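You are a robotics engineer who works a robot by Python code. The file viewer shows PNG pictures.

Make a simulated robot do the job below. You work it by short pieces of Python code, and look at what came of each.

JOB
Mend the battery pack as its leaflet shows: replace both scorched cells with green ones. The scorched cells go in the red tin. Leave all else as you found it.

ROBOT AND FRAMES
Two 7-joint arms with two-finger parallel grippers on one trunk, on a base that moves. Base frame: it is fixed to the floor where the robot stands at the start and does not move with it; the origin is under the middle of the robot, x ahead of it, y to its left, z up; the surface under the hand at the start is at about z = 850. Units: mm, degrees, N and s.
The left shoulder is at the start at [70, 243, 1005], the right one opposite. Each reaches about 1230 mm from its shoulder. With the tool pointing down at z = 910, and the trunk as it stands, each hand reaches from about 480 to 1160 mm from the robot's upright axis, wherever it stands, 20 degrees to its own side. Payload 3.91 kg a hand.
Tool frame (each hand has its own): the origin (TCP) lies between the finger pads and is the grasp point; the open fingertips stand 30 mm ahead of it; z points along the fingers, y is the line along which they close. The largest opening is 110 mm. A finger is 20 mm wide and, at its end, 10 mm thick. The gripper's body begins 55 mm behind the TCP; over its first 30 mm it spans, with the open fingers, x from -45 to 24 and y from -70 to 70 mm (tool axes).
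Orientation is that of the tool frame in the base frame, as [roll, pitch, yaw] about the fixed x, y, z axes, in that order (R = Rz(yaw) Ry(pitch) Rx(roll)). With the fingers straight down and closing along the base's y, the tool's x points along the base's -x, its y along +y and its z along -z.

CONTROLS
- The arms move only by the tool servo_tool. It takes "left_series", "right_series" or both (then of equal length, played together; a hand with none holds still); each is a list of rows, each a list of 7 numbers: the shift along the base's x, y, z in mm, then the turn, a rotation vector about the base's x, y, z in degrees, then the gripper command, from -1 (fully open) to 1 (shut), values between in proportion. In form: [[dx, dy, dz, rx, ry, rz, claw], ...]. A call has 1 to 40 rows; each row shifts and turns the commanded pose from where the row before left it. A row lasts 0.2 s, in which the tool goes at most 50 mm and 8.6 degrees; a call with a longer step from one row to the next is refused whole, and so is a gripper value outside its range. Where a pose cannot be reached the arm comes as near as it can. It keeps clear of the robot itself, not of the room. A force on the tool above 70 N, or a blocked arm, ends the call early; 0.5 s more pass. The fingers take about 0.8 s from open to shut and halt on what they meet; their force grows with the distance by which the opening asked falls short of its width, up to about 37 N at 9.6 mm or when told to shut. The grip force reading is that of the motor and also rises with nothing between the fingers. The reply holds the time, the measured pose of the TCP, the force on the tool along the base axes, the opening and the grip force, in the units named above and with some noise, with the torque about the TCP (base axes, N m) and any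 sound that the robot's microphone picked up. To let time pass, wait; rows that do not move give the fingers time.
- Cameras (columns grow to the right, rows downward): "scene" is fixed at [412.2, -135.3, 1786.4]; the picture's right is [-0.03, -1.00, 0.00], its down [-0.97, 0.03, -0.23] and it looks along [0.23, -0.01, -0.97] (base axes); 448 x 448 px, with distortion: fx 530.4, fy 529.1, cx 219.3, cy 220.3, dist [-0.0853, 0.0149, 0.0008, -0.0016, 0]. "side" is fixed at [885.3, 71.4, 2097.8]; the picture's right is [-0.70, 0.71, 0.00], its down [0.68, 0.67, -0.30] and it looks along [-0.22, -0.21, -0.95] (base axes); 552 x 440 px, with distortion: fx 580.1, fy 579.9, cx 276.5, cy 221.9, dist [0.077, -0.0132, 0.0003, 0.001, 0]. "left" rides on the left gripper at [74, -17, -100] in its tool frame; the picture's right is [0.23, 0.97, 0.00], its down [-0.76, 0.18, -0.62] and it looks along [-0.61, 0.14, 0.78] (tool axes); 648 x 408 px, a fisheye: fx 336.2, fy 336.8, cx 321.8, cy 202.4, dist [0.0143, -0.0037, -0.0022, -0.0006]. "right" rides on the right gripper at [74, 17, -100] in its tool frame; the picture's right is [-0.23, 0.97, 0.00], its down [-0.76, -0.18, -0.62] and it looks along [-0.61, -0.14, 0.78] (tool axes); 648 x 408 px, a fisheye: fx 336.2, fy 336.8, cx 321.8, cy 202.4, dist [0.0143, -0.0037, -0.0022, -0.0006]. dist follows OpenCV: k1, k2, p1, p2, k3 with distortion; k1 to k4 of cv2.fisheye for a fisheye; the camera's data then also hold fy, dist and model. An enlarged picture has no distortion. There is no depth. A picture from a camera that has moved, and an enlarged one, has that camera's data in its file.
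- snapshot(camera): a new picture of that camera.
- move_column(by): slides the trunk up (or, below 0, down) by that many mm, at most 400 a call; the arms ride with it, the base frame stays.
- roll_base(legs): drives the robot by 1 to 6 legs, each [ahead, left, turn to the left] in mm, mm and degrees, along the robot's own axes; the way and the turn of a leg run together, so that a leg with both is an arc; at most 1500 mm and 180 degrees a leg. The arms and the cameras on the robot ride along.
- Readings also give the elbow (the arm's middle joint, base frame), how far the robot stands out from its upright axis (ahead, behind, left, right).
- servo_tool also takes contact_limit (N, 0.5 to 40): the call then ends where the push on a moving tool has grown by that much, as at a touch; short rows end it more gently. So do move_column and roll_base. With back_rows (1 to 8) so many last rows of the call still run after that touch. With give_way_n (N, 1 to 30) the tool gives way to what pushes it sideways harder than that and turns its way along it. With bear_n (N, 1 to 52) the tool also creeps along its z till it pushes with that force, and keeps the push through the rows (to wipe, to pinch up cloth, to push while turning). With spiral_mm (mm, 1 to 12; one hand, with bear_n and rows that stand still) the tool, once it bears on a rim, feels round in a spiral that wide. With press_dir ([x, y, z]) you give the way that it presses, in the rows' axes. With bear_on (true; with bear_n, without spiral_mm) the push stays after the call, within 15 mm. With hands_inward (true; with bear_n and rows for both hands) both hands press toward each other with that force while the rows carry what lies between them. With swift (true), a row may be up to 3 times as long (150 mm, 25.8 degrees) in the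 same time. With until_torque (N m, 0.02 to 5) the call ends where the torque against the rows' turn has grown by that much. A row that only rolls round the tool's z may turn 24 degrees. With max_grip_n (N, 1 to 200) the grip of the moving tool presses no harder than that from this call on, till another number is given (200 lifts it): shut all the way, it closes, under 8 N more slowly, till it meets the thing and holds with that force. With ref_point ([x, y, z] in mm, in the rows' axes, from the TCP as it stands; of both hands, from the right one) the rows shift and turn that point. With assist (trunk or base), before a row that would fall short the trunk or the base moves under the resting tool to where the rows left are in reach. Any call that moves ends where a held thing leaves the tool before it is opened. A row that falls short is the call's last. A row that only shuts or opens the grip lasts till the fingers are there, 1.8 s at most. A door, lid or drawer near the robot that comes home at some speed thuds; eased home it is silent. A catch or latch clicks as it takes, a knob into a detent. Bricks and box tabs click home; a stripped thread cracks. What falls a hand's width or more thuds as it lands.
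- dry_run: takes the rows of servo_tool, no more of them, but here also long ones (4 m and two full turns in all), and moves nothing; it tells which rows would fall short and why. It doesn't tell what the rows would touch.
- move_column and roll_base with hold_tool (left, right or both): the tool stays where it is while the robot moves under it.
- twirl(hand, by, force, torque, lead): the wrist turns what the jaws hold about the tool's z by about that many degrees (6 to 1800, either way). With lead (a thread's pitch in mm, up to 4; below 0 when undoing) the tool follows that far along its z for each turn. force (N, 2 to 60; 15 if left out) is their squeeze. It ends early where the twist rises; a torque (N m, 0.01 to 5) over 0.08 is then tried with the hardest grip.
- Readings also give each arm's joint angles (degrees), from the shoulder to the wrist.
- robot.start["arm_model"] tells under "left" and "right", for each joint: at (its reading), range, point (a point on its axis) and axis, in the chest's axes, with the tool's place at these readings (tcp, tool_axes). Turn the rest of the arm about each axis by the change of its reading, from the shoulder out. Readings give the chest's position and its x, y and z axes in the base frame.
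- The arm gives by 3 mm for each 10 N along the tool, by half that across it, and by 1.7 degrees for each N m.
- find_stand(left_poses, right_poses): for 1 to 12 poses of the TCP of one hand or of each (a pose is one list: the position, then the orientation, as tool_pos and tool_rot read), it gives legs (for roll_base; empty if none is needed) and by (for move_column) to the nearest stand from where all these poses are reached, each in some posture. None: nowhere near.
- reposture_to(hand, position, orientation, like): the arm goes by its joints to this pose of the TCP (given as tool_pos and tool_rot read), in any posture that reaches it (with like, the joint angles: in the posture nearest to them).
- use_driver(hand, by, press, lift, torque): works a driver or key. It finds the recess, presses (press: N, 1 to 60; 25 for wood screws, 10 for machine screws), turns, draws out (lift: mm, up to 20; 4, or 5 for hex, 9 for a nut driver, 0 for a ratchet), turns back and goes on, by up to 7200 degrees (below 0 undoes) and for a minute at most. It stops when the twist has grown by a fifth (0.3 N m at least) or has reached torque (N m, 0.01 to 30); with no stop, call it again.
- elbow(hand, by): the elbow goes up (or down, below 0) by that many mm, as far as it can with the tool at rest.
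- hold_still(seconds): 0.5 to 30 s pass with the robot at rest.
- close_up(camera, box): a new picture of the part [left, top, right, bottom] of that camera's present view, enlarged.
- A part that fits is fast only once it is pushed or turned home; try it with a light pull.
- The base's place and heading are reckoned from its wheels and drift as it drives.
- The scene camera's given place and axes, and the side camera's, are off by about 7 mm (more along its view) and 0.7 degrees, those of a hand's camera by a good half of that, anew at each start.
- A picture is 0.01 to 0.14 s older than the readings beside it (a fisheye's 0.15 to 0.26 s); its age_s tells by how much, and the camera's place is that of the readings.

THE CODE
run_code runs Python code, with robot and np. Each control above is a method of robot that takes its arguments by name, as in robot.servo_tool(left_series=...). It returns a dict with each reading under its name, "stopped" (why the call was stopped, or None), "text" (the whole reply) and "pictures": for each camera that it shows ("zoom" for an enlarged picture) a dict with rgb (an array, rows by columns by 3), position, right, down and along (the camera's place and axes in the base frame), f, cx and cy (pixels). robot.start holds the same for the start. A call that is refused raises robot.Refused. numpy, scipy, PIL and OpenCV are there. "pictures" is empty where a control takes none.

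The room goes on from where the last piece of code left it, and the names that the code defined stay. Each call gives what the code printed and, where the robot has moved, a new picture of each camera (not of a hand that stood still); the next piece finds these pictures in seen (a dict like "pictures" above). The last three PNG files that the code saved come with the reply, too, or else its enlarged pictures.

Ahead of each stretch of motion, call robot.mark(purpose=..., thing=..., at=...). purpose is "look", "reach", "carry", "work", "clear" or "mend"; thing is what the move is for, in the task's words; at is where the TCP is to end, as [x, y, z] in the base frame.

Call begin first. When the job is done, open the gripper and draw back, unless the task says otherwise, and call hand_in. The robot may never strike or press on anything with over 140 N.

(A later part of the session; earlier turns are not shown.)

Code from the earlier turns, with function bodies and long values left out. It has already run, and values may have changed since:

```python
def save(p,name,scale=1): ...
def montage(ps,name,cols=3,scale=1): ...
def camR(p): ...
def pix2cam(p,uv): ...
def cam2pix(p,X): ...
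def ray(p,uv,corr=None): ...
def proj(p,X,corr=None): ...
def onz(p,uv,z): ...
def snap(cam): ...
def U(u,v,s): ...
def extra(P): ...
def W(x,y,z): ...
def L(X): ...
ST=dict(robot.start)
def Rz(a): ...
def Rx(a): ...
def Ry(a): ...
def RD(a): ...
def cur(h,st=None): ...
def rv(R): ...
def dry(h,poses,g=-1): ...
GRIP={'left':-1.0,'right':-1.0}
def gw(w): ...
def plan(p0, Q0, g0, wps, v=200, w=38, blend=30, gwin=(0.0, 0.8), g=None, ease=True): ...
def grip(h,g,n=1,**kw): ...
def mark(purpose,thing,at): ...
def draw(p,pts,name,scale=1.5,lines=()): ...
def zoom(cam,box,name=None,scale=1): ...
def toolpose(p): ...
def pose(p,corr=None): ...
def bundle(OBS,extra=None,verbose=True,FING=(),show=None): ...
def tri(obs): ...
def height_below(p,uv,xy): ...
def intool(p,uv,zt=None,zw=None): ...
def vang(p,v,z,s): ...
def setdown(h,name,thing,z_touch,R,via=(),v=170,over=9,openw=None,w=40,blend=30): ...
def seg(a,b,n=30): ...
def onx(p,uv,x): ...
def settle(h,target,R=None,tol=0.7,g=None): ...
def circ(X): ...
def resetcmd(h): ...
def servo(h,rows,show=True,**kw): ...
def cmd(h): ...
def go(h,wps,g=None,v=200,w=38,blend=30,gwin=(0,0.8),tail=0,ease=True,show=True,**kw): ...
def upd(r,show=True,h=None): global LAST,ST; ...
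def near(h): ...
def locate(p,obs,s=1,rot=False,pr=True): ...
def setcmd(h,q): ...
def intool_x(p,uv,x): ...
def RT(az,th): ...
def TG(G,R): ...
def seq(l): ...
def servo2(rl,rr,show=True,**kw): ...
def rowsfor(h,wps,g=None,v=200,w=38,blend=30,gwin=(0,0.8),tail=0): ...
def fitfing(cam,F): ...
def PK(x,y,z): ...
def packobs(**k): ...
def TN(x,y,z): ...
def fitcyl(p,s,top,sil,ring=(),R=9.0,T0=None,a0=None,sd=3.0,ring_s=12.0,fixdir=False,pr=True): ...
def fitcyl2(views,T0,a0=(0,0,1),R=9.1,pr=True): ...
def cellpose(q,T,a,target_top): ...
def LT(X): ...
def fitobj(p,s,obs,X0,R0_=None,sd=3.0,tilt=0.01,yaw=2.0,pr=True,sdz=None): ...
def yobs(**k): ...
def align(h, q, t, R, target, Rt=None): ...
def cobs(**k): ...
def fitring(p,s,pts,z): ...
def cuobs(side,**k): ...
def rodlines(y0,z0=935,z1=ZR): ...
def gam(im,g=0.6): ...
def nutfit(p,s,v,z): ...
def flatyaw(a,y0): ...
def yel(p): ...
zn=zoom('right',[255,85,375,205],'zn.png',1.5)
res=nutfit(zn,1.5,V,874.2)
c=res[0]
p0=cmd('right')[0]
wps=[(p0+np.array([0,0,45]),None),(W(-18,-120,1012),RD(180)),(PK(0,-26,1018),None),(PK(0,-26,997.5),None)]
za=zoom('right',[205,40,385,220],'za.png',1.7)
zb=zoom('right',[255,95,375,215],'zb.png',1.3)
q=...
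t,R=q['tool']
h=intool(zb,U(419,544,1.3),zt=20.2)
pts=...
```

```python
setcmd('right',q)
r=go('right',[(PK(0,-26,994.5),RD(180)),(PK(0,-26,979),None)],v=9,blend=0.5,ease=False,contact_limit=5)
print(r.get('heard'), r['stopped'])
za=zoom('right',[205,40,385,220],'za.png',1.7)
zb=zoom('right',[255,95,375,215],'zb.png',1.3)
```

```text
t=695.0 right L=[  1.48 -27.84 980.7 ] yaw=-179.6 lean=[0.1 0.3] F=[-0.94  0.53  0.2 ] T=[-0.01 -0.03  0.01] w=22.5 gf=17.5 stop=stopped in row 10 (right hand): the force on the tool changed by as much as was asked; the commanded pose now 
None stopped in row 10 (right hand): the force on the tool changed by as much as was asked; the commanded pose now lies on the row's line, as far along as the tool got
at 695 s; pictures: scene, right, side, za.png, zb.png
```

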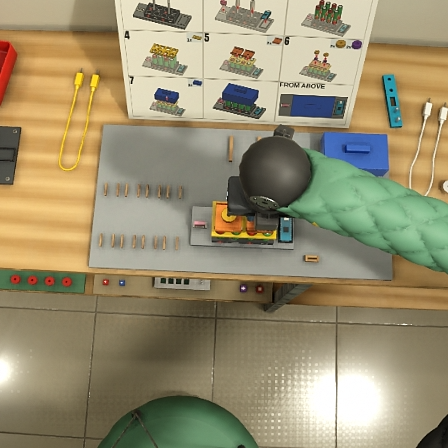

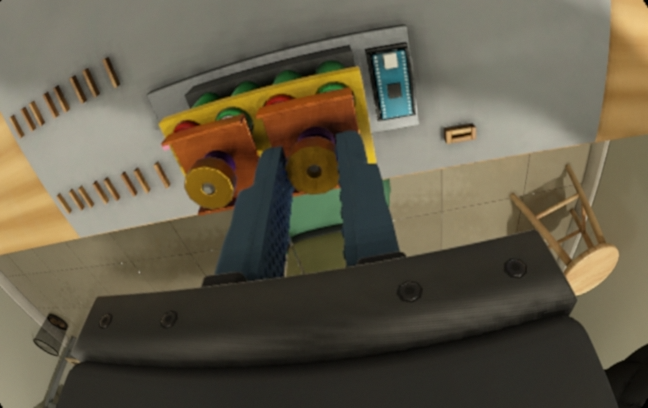

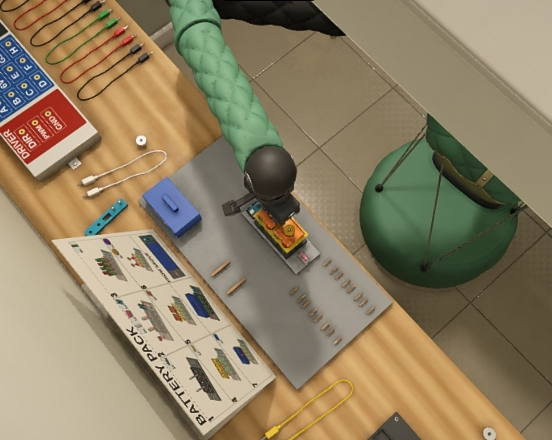

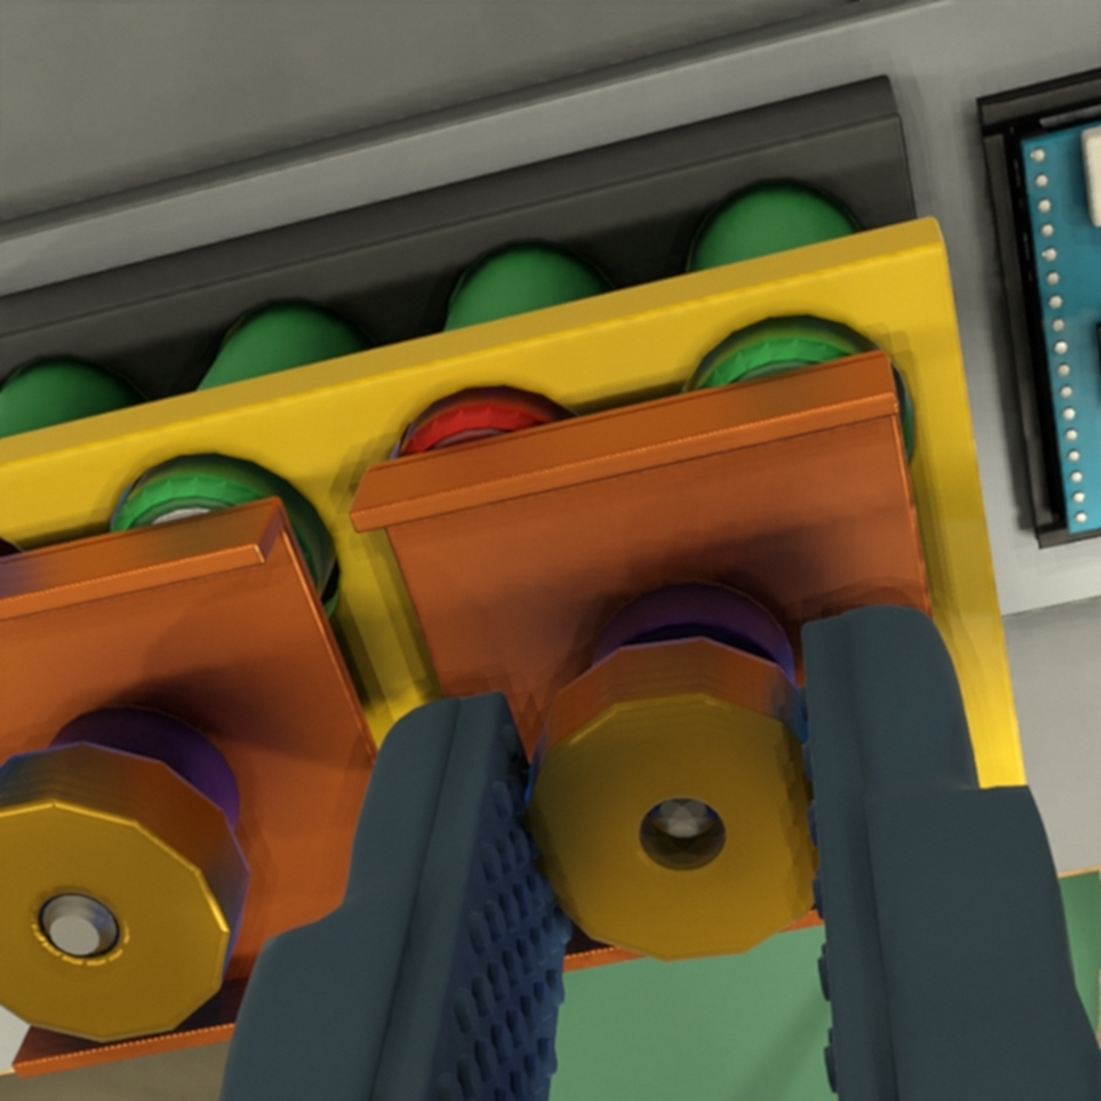

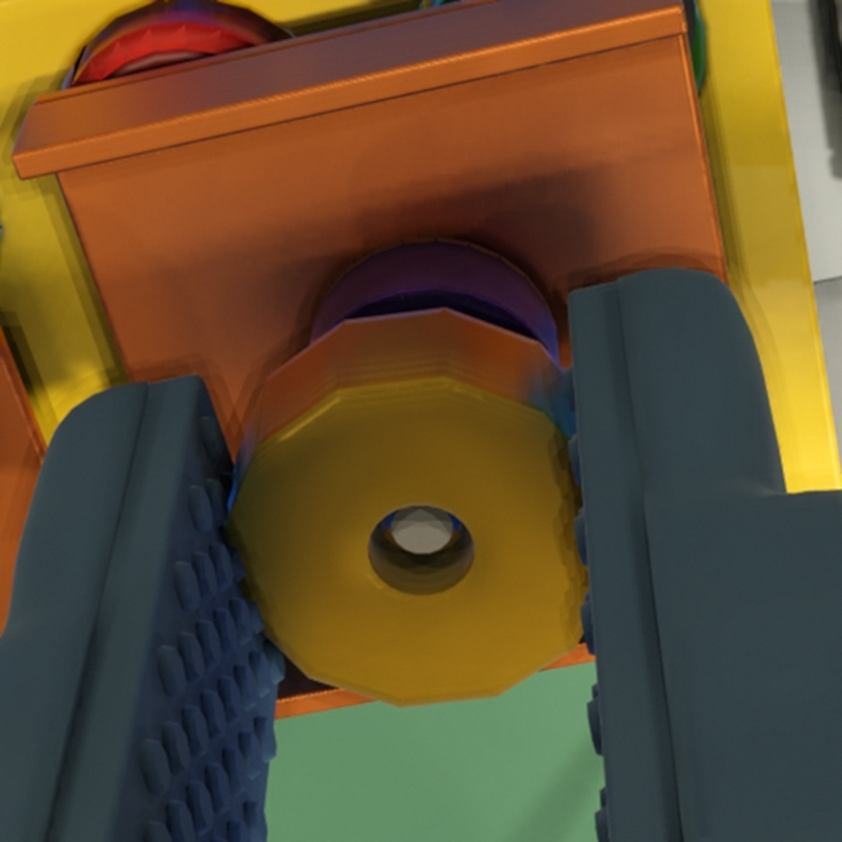

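```python
mark('work','right nut',PK(0,-26,976.5))
r=robot.elbow(hand='right',by=150); upd(r,h='right')
print(ST['right_joint angles'],ST['right_elbow'])
r=robot.twirl(hand='right',by=1800,force=18,torque=0.2,lead=1.0)
upd(r,h='right')
print(r['text'][r['text'].find('right_tool_pos'):])
resetcmd('right'); GRIP['right']=gw(ST['right_width'])
za=zoom('right',[205,40,385,220],'za.png',1.7)
zb=zoom('right',[255,95,375,215],'zb.png',1.3)
```

```text
t=696.8 right L=[  1.48 -27.84 980.7 ] yaw=-179.6 lean=[-0.   0.3] F=[-0.2  -0.01  1.4 ] T=[ 0.04 -0.02  0.02] w=22.5 gf=17.6 stop=
[127.6, 52.0, -114.1, 122.2, -67.6, 83.7, 68.1] [366.0, -646.5, 1209.0]
t=761.8 right L=[  2.16 -26.29 976.9 ] yaw=89.4 lean=[0.7  0.29] F=[ 0.2  -0.38  0.44] T=[-0.01 -0.01  0.02] w=35.4 gf=0.0 stop=
    ['fingers rolled: 1170.0', 'strokes: 8']
right_tool_pos: [619.1, -210.2, 976.9]
right_tool_rot: [-179.3, 0.3, -94.8]
right_force: [0.7, 0.3, 0.6]
right_mean force: [0.17, -0.39, 0.44]
right_ft_torque: [-0.01, -0.01, 0.02]
right_width: 35.4
right_grasp_force: 0.0
right_joint angles: [82.8, 50.8, -60.8, 122.9, -81.6, 111.6, 167.2]
right_elbow: [438.0, -641.4, 975.6]
trunk travel left (down, up): [-449.0, 491.0]
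robot x, y, heading: [0.6, 1.8, -0.1]
stands out: [675.0, 270.0, 865.0, 731.0]
chest position: [7.3, 1.9, 1003.6]
chest axes: [[1.0, 0.0, -0.007], [0.0, 1.0, -0.0017], [0.007, 0.0017, 1.0]]
fingers rolled: 1170.0
strokes: 8
at 762 s; pictures: scene, right, side, za.png, zb.png
```

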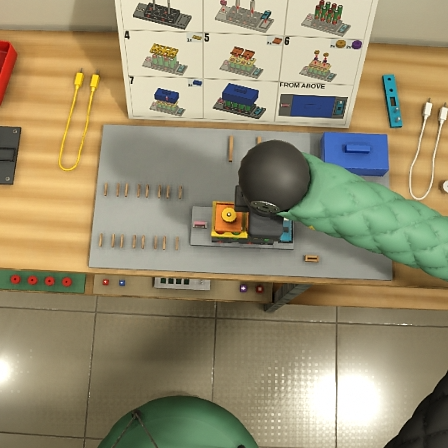

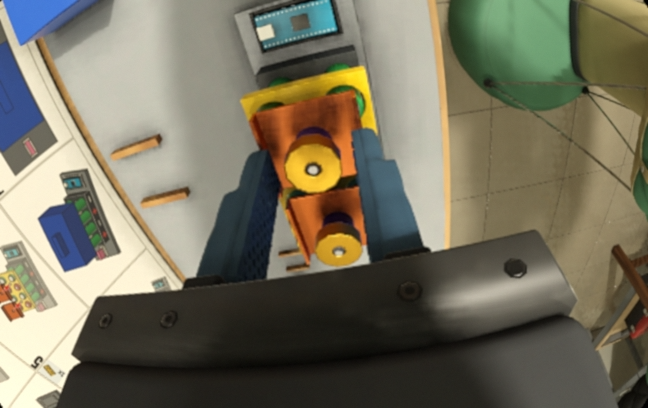

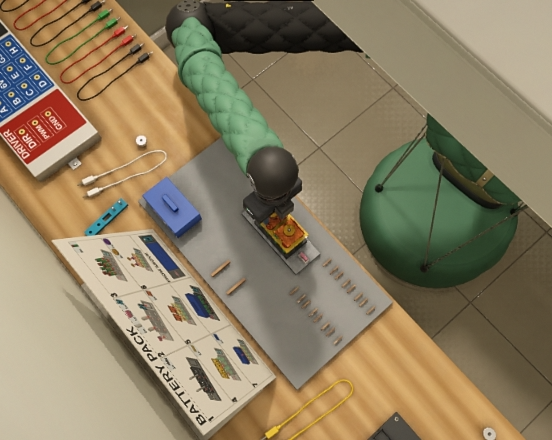

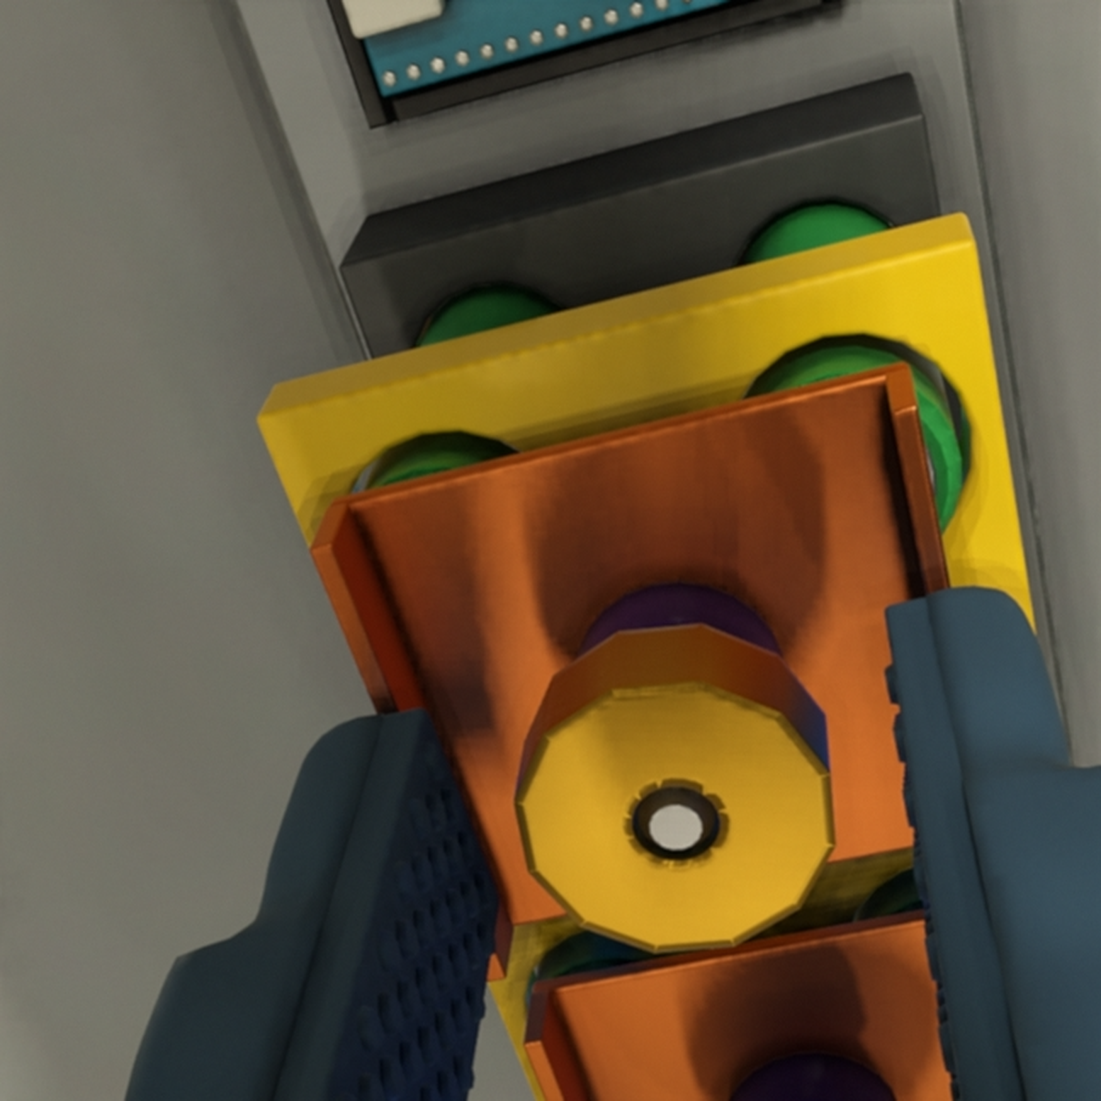

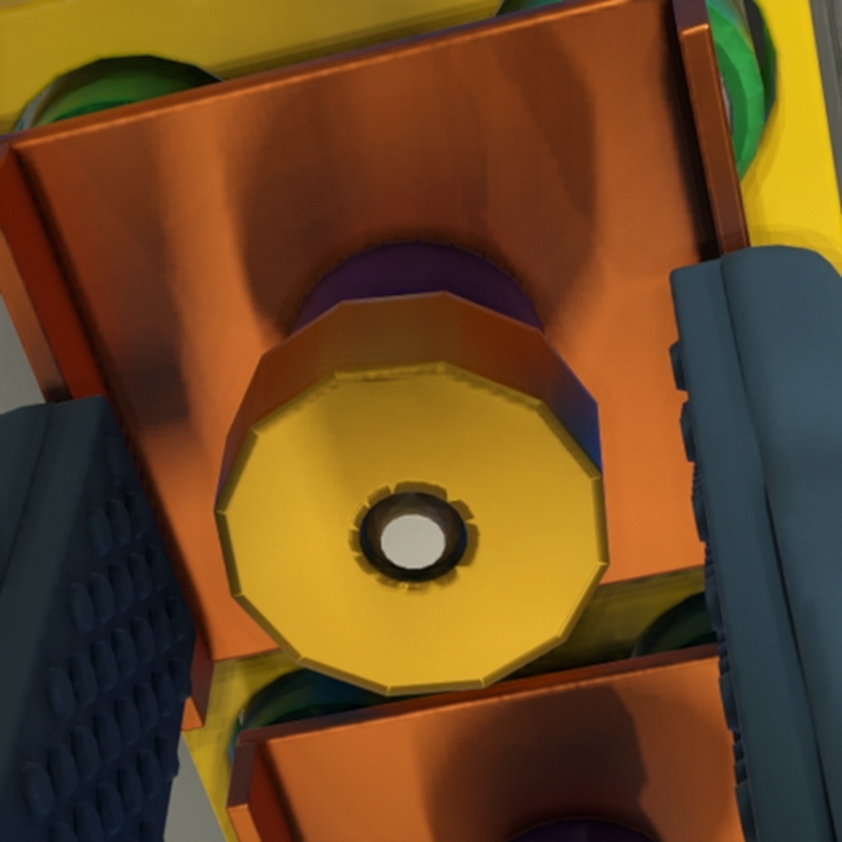

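```python
r=robot.elbow(hand='right',by=150); upd(r,h='right')
print(ST['right_joint angles'],ST['right_elbow'])
r=robot.twirl(hand='right',by=900,force=18,torque=0.2,lead=1.0)
upd(r,h='right')
print(r['text'][r['text'].find('right_tool_pos'):])
resetcmd('right'); GRIP['right']=gw(ST['right_width'])
za=zoom('right',[205,40,385,220],'za.png',1.7)
zb=zoom('right',[255,95,375,215],'zb.png',1.3)
```

```text
t=763.6 right L=[  1.76 -26.21 977.  ] yaw=89.4 lean=[0.7  0.19] F=[-0.46 -0.54  0.9 ] T=[ 0.   -0.01  0.  ] w=35.4 gf=0.2 stop=
[109.5, 54.7, -92.8, 122.9, -74.2, 94.3, 163.4] [393.4, -663.5, 1119.9]
t=794.9 right L=[  0.8  -26.89 975.6 ] yaw=-161.8 lean=[0.57 0.19] F=[-0.02 -0.11  0.24] T=[ 0.02 -0.01  0.05] w=35.7 gf=0.1 stop=the twist at the wrist rose to the torque asked for
    ['fingers rolled: 287.0', 'strokes: 4', 'stopped: the twist at the wrist rose to the torque asked for']
right_tool_pos: [617.7, -210.7, 975.6]
right_tool_rot: [-180.0, -0.6, 14.0]
right_force: [0.6, 0.1, -0.2]
right_mean force: [-0.03, -0.11, 0.24]
right_ft_torque: [0.02, -0.01, 0.05]
right_width: 35.7
right_grasp_force: 0.1
right_joint angles: [88.0, 52.5, -67.3, 122.9, -80.1, 107.8, 57.6]
right_elbow: [425.9, -650.4, 1009.3]
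trunk travel left (down, up): [-450.0, 490.0]
robot x, y, heading: [0.6, 1.8, -0.1]
stands out: [718.0, 270.0, 865.0, 738.0]
chest position: [7.3, 1.9, 1004.0]
chest axes: [[1.0, 0.0, -0.0069], [0.0, 1.0, -0.0017], [0.0069, 0.0017, 1.0]]
fingers rolled: 287.0
strokes: 4
stopped: the twist at the wrist rose to the torque asked for
at 795 s; pictures: scene, right, side, za.png, zb.png
```

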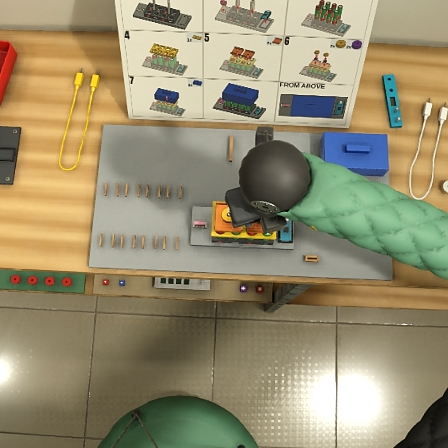

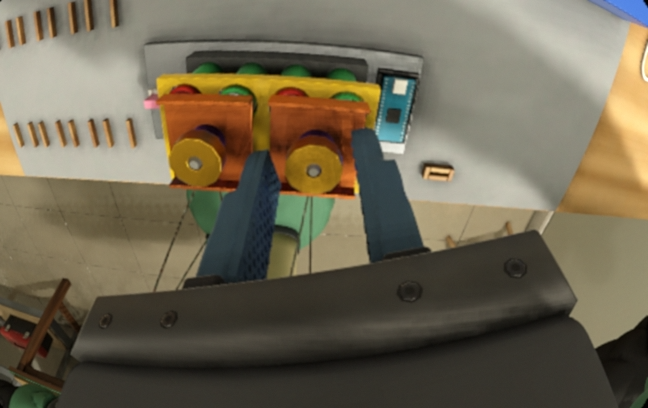

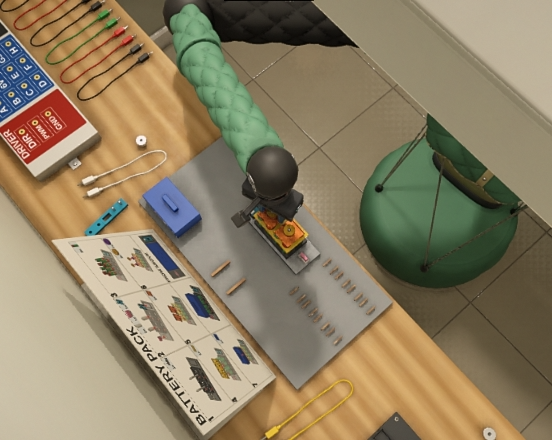

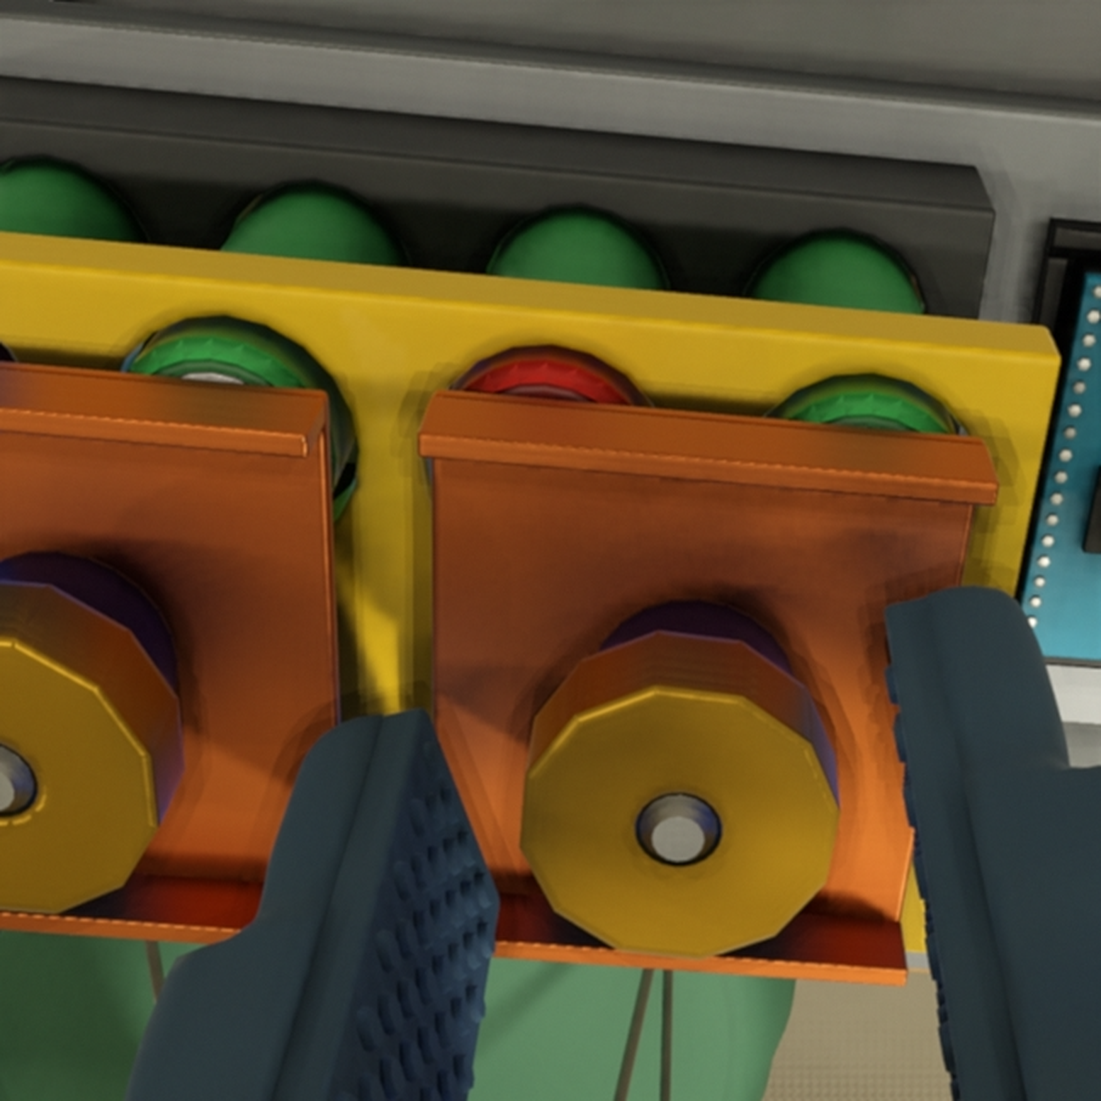

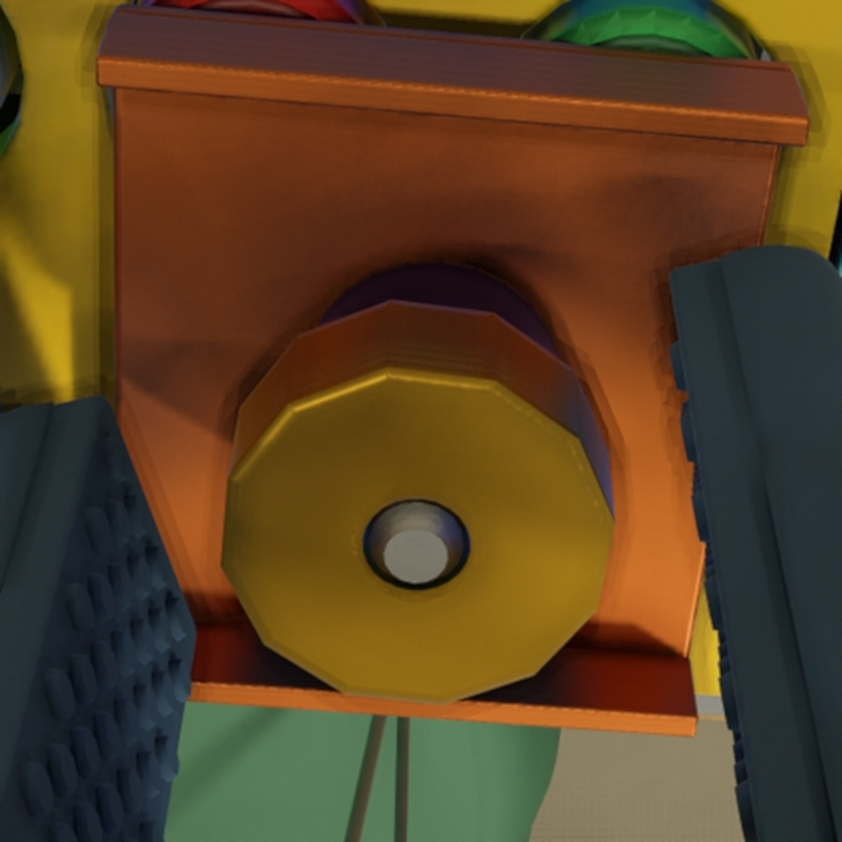

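```python
q=locate(za, packobs(rR=(678,840),bFR=(994,210))+cuobs('R',FL=(419,436),FR=(997,484),NR=(906,982))+cuobs('L',FR=(305,437)),1.7,rot=True)
zl=zoom('side',[50,225,275,440],'zl.png',2.2)
zc=zoom('scene',[315,115,395,195],'zc.png',2.0)
zd=zoom('side',[132,168,212,248],'zd.png',1.6)
```

```text
true tool [  0.12 -26.3  976.61] minus reading [-0.68  0.59  1.01] rot [-0.29 -0.02 -0.14] res [5.57 0.81 2.6  1.66 1.62 3.24]
at 795 s; pictures: zl.png, zc.png, zd.png
```

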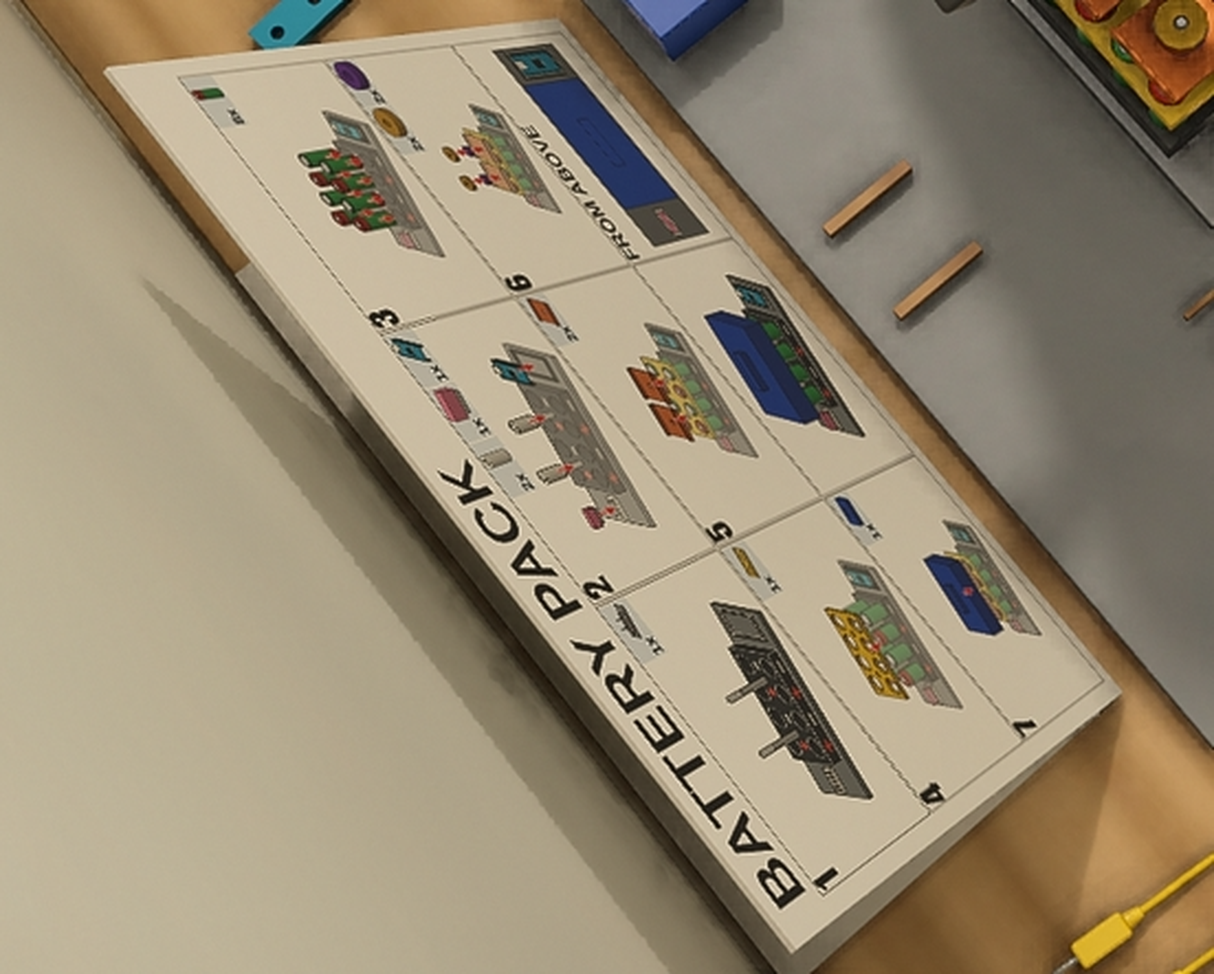

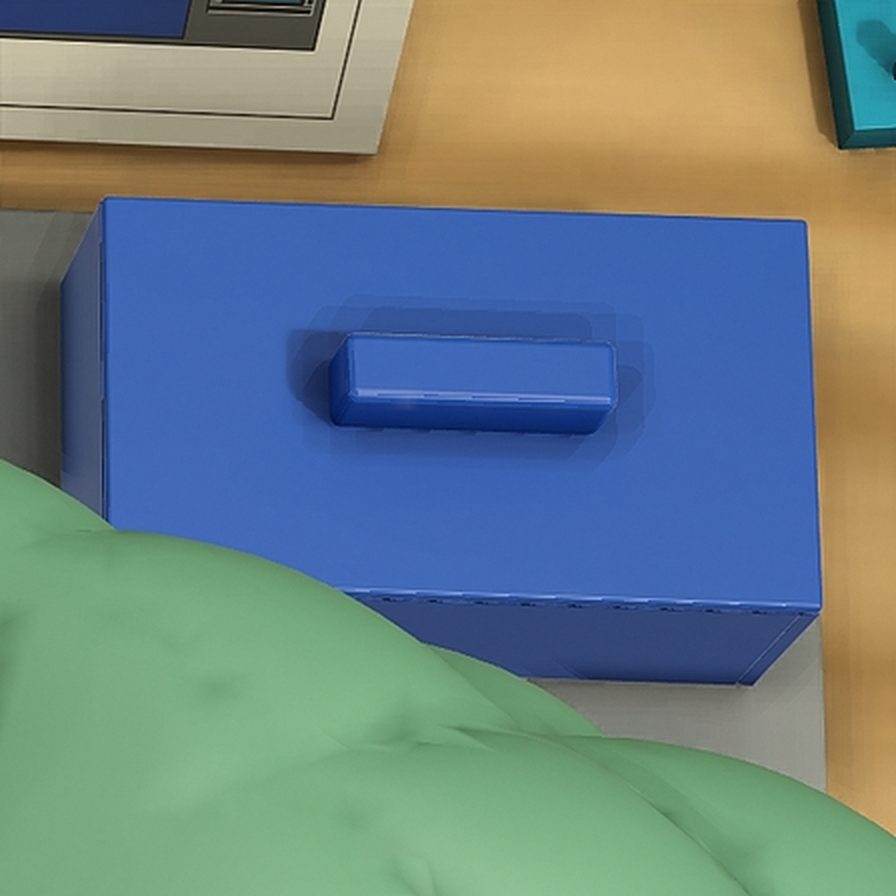

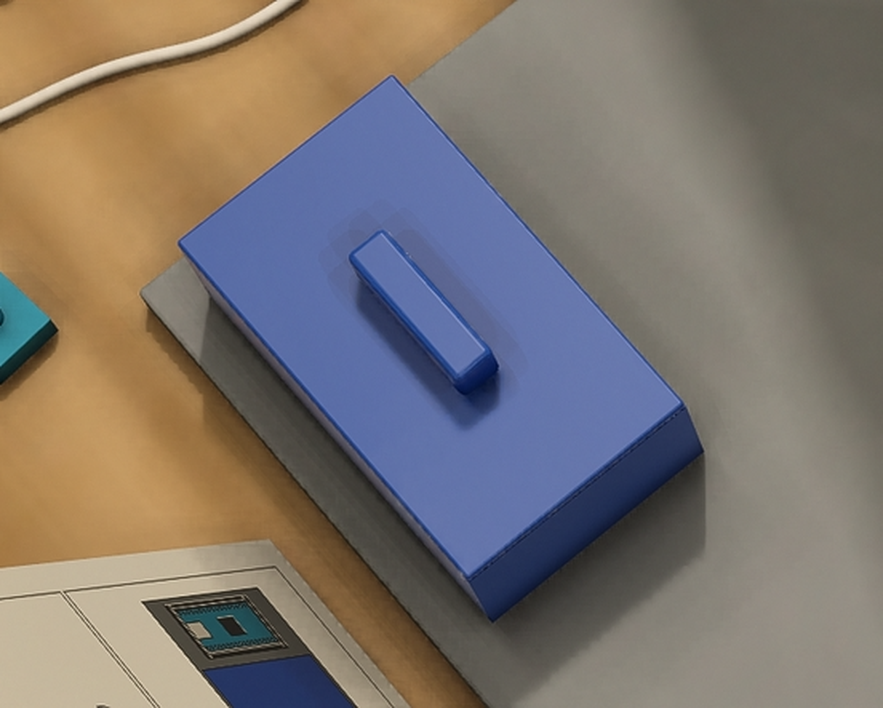

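```python
A=[L(onz(zc,U(u,v,2.0),898)) for u,v in [(104,198),(806,221),(822,609)]]
B=[L(onz(zd,U(u,v,1.6),898)) for u,v in [(470,579),(178,243),(392,75),(685,406)]]
print(np.round(A,1)); print(np.round(B,1)); print((A[0]+A[2])/2, np.mean(B,0))
print('handle top', L(tri([(zc,U(482,370,2.0)),(zd,U(420,304,1.6))])) if not isinstance(tri([(zc,U(482,370,2.0)),(zd,U(420,304,1.6))]),tuple) else tri([(zc,U(482,370,2.0)),(zd,U(420,304,1.6))]))
setcmd('right',q)
wps=[(PK(0,-26,1012),None),(W(145,-200,1000),RD(-90)),(W(145,-200,953),None)]
rows=rowsfor('right',wps,g=gw(28),v=170,blend=16,tail=2)
rows=rows[0] if isinstance(rows,tuple) else rows
print(np.round(np.array(rows),1))
print(robot.dry_run(right_series=[list(map(float,x)) for x in rows])['text'][-500:])
print(L(cmd('right')[0]))
```

```text
[[ 177.7 -141.5  898. ]
 [ 178.7 -257.   898. ]
 [ 111.3 -257.6  898. ]]
[[ 177.9 -141.   898. ]
 [ 179.3 -256.9  898. ]
 [ 111.9 -257.9  898. ]
 [ 110.9 -141.6  898. ]]
[ 144.49 -199.54  898.  ] [ 144.96 -199.35  898.  ]
handle top (array([ 748.74, -393.74,  911.12]), array([0.02, 0.02]))
[[  0.2  -0.1  11.2   0.    0.    0.    0.4]
 [  3.4  -4.4  20.8   0.    0.    0.    0.4]
 [  9.4 -13.2   2.2  -0.    0.1   6.8   0.4]
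 [ 13.9 -19.4  -1.3  -0.    0.1   7.6   0.4]
 [ 13.9 -19.4  -1.3  -0.    0.1   7.6   0.4]
 [ 13.9 -19.4  -1.3  -0.    0.1   7.6   0.4]
 [ 13.9 -19.4  -1.3  -0.    0.1   7.6   0.4]
 [ 13.9 -19.4  -1.3  -0.    0.1   7.6   0.5]
 [ 13.9 -19.4  -1.3  -0.    0.1   7.6   0.5]
 [ 13.9 -19.4  -1.3  -0.    0.1   7.6   0.5]
 [ 13.6 -19.1  -1.3  -0.    0.1   7.6   0.5]
 [  8.  -11.2 -14.   -0.    0.    4.3   0.5]
 [  0.1  -0.1 -22.5   0.    0.    0.    0.5]
 [  0.    0.  -11.2   0.    0.    0.    0.5]
 [  0.    0.    0.    0.    0.    0.    0.5]
 [  0.    0.    0.    0.    0.    0.    0.5]]
every row is in reach
[  0.12 -26.3  976.61]
at 795 s; pictures: scene, side
```

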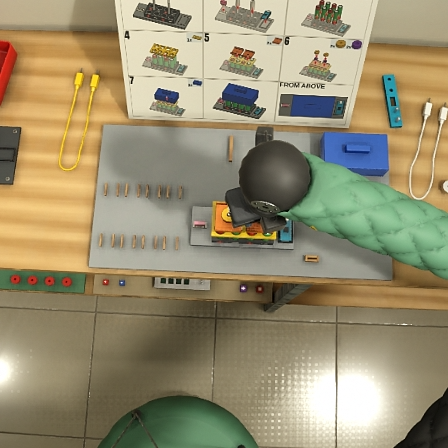

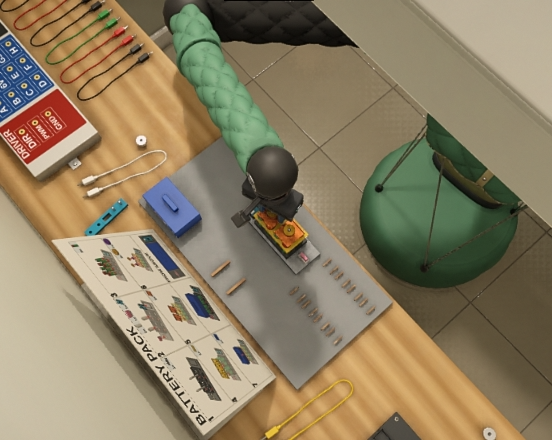

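```python
mark('reach','blue cover',W(144.8,-199.5,931.5))
wps=[(PK(0,-26,1012),None),(W(144.8,-199.5,1000),RD(-89.5)),(W(144.8,-199.5,949),None)]
r=go('right',wps,g=gw(28),gwin=(0.25,0.8),v=170,blend=16,tail=2)
zh=zoom('right',[160,0,480,280],'zh.png',1.7)
print(ST['right_joint angles'],ST['right_elbow'])
```

```text
t=798.5 right L=[ 146.88 -200.05  947.4 ] yaw=-89.1 lean=[-0.4   0.19] F=[ 0.16 -0.03  0.16] T=[-0.    0.01  0.  ] w=27.4 gf=0.1 stop=
    off cmd [ 2.08 -0.55 -1.6 ]
[92.4, 61.0, -77.8, 103.0, -85.1, 103.5, -43.9] [362.5, -696.3, 1022.2]
at 799 s; pictures: scene, right, side, zh.png
```

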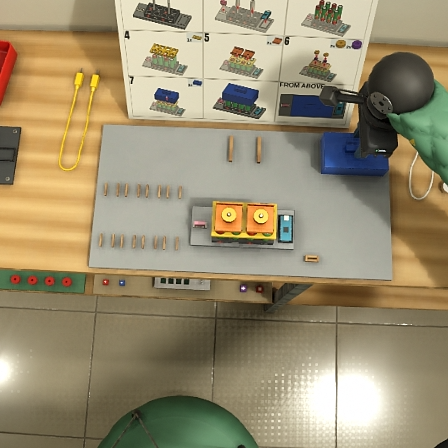

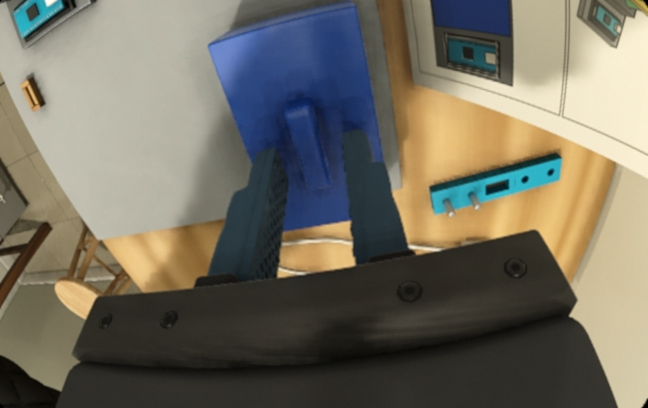

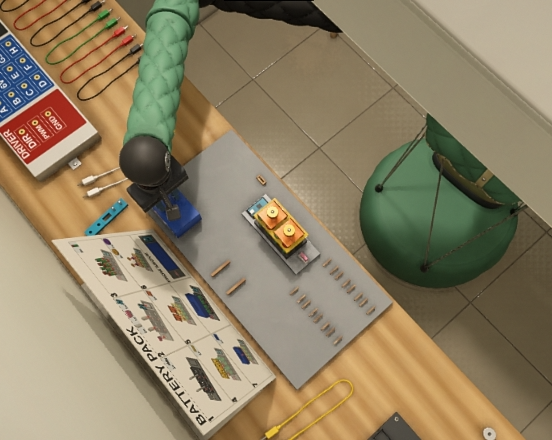

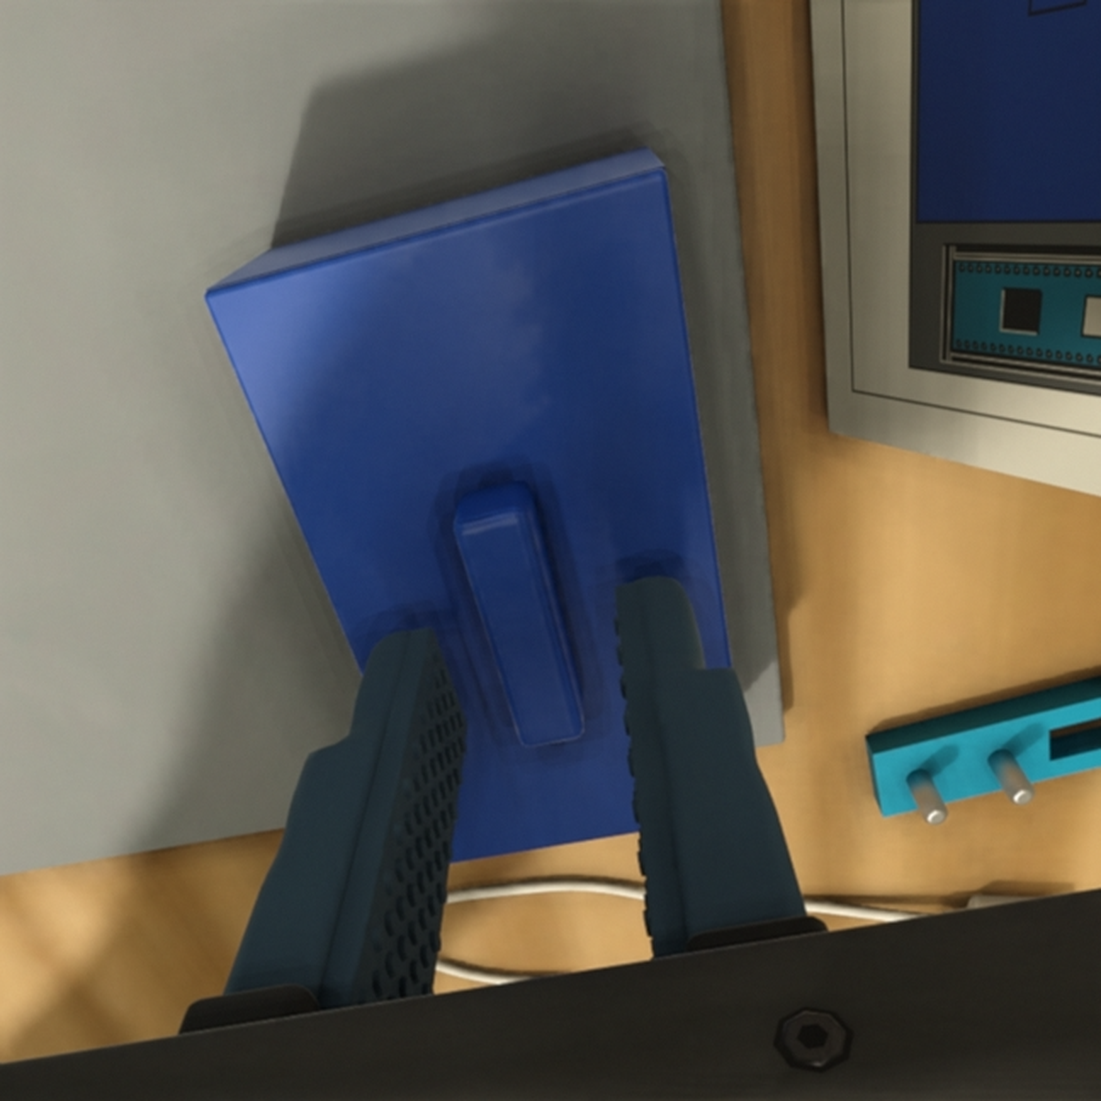

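```python
s=1.7
for nm,uv,z in [('NL',(205,295),898),('FL',(666,168),898),('NLb',(271,248),860),('FLb',(648,147),860),('Redge',(454,861),898),('Redge',(636,832),898),('Nedge',(362,672),898),('Fedge',(731,666),898)]:
    print(nm, L(onz(zh,U(*uv,s),z)))
print(L(zh['tool'][0]))
zp=zoom('scene',[185,175,300,270],'zp.png',2.2)
zq=zoom('side',[236,188,326,278],'zq.png',2.0)
```

```text
NL [ 110.31 -140.89  898.  ]
FL [ 178.07 -139.97  898.  ]
NLb [ 110.68 -140.33  860.  ]
FLb [ 178.31 -140.05  860.  ]
Redge [ 114.13 -256.09  898.  ]
Redge [ 154.48 -256.2   898.  ]
Nedge [ 110.86 -206.19  898.  ]
Fedge [ 178.53 -219.57  898.  ]
[ 146.88 -200.05  947.4 ]
at 799 s; pictures: zp.png, zq.png
```

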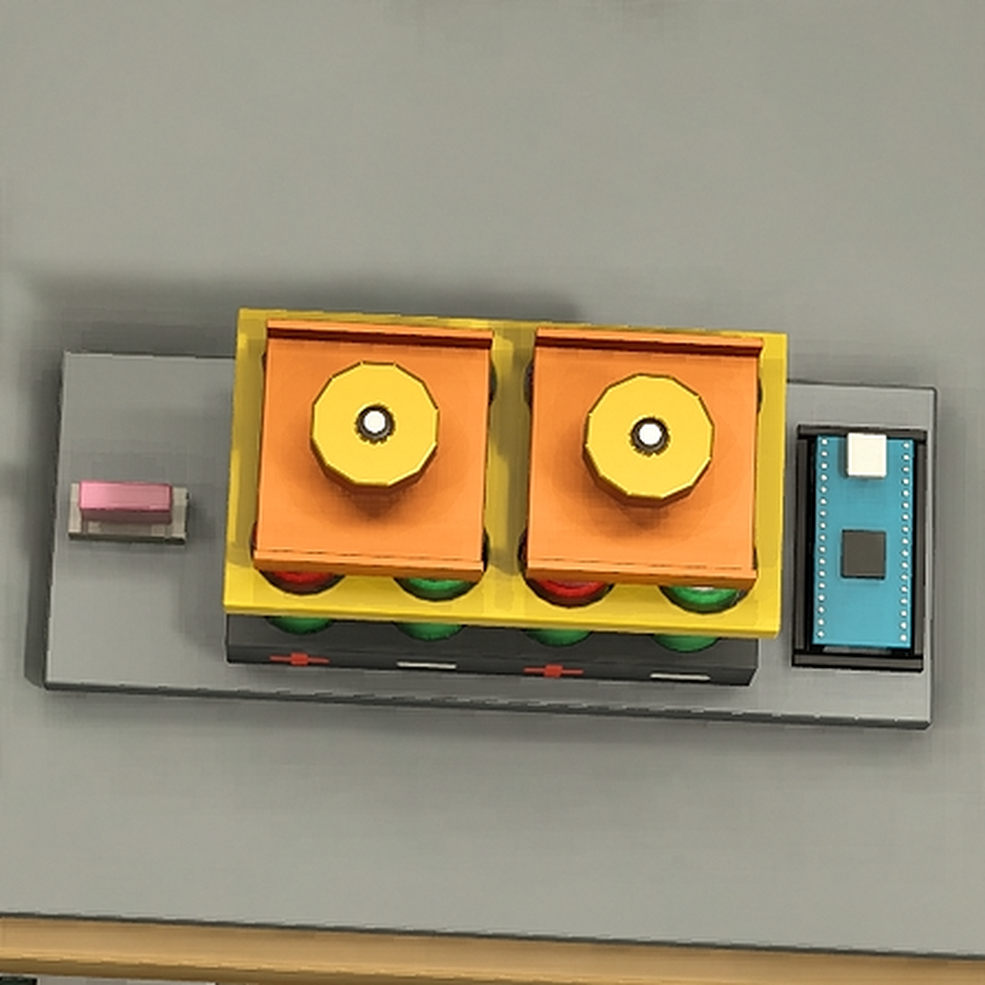

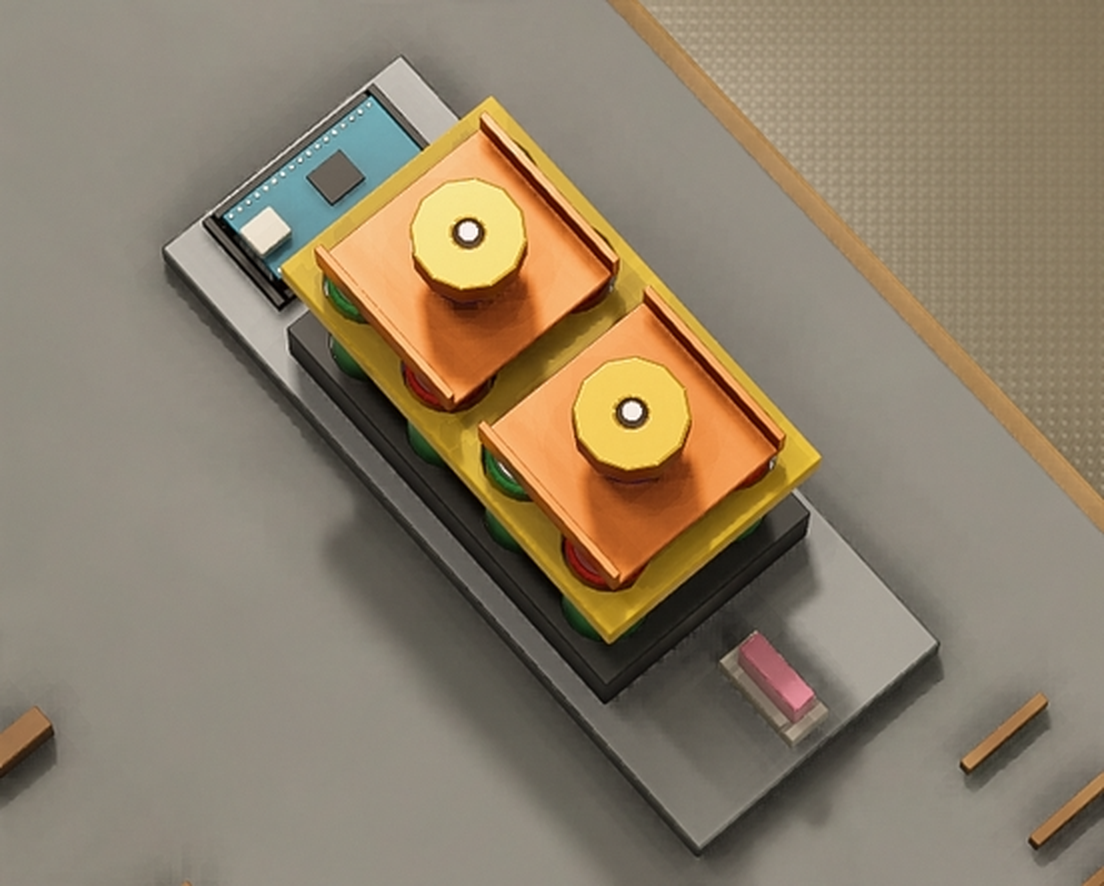

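```python
print('yellow scene',np.round([L(onz(zp,U(u,v,2.2),927.5)) for u,v in [(239,308),(788,335),(780,630),(223,603)]],1))
print('yellow side',np.round([L(onz(zq,U(u,v,2.0),927.5)) for u,v in [(612,636),(281,266),(491,96),(821,458)]],1))
print('rods',[L(onz(zp,U(u,v,2.2),957.7)) for u,v in [(374,422),(650,435)]],[L(onz(zq,U(u,v,2.0),957.7)) for u,v in [(632,411),(468,231)]])
setcmd('right',zh)
r=go('right',[(W(144.5,-198.3,931.3),RD(-89.55))],g=gw(22),v=45)
r=grip('right',1.0,max_grip_n=25)
zh=zoom('right',[160,0,480,280],'zh.png',1.7)
```

```text
yellow scene [[ 30.7  52.9 927.5]
 [ 29.9 -55.3 927.5]
 [-29.3 -54.8 927.5]
 [-28.7  53.2 927.5]]
yellow side [[ 30.1  53.1 927.5]
 [ 29.9 -55.2 927.5]
 [-29.7 -55.2 927.5]
 [-29.3  52.8 927.5]]
rods [array([  1.12,  25.56, 957.7 ]), array([  0.87, -26.61, 957.7 ])] [array([  0.83,  25.11, 957.7 ]), array([  0.86, -27.09, 957.7 ])]
t=799.5 right L=[ 143.21 -197.82  932.3 ] yaw=-89.6 lean=[-0.1  0.3] F=[ 0.28  0.22 -0.3 ] T=[-0.03  0.02  0.03] w=22.6 gf=0.1 stop=
    off cmd [-1.29  0.48  1.  ]
t=800.5 right L=[ 144.25 -198.44  934.4 ] yaw=-89.6 lean=[-0.2  0.2] F=[0.21 0.08 0.35] T=[ 0.03 -0.02 -0.01] w=11.3 gf=24.4 stop=
    off cmd [-0.08 -0.2   2.97]
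at 801 s; pictures: scene, right, side, zh.png
```

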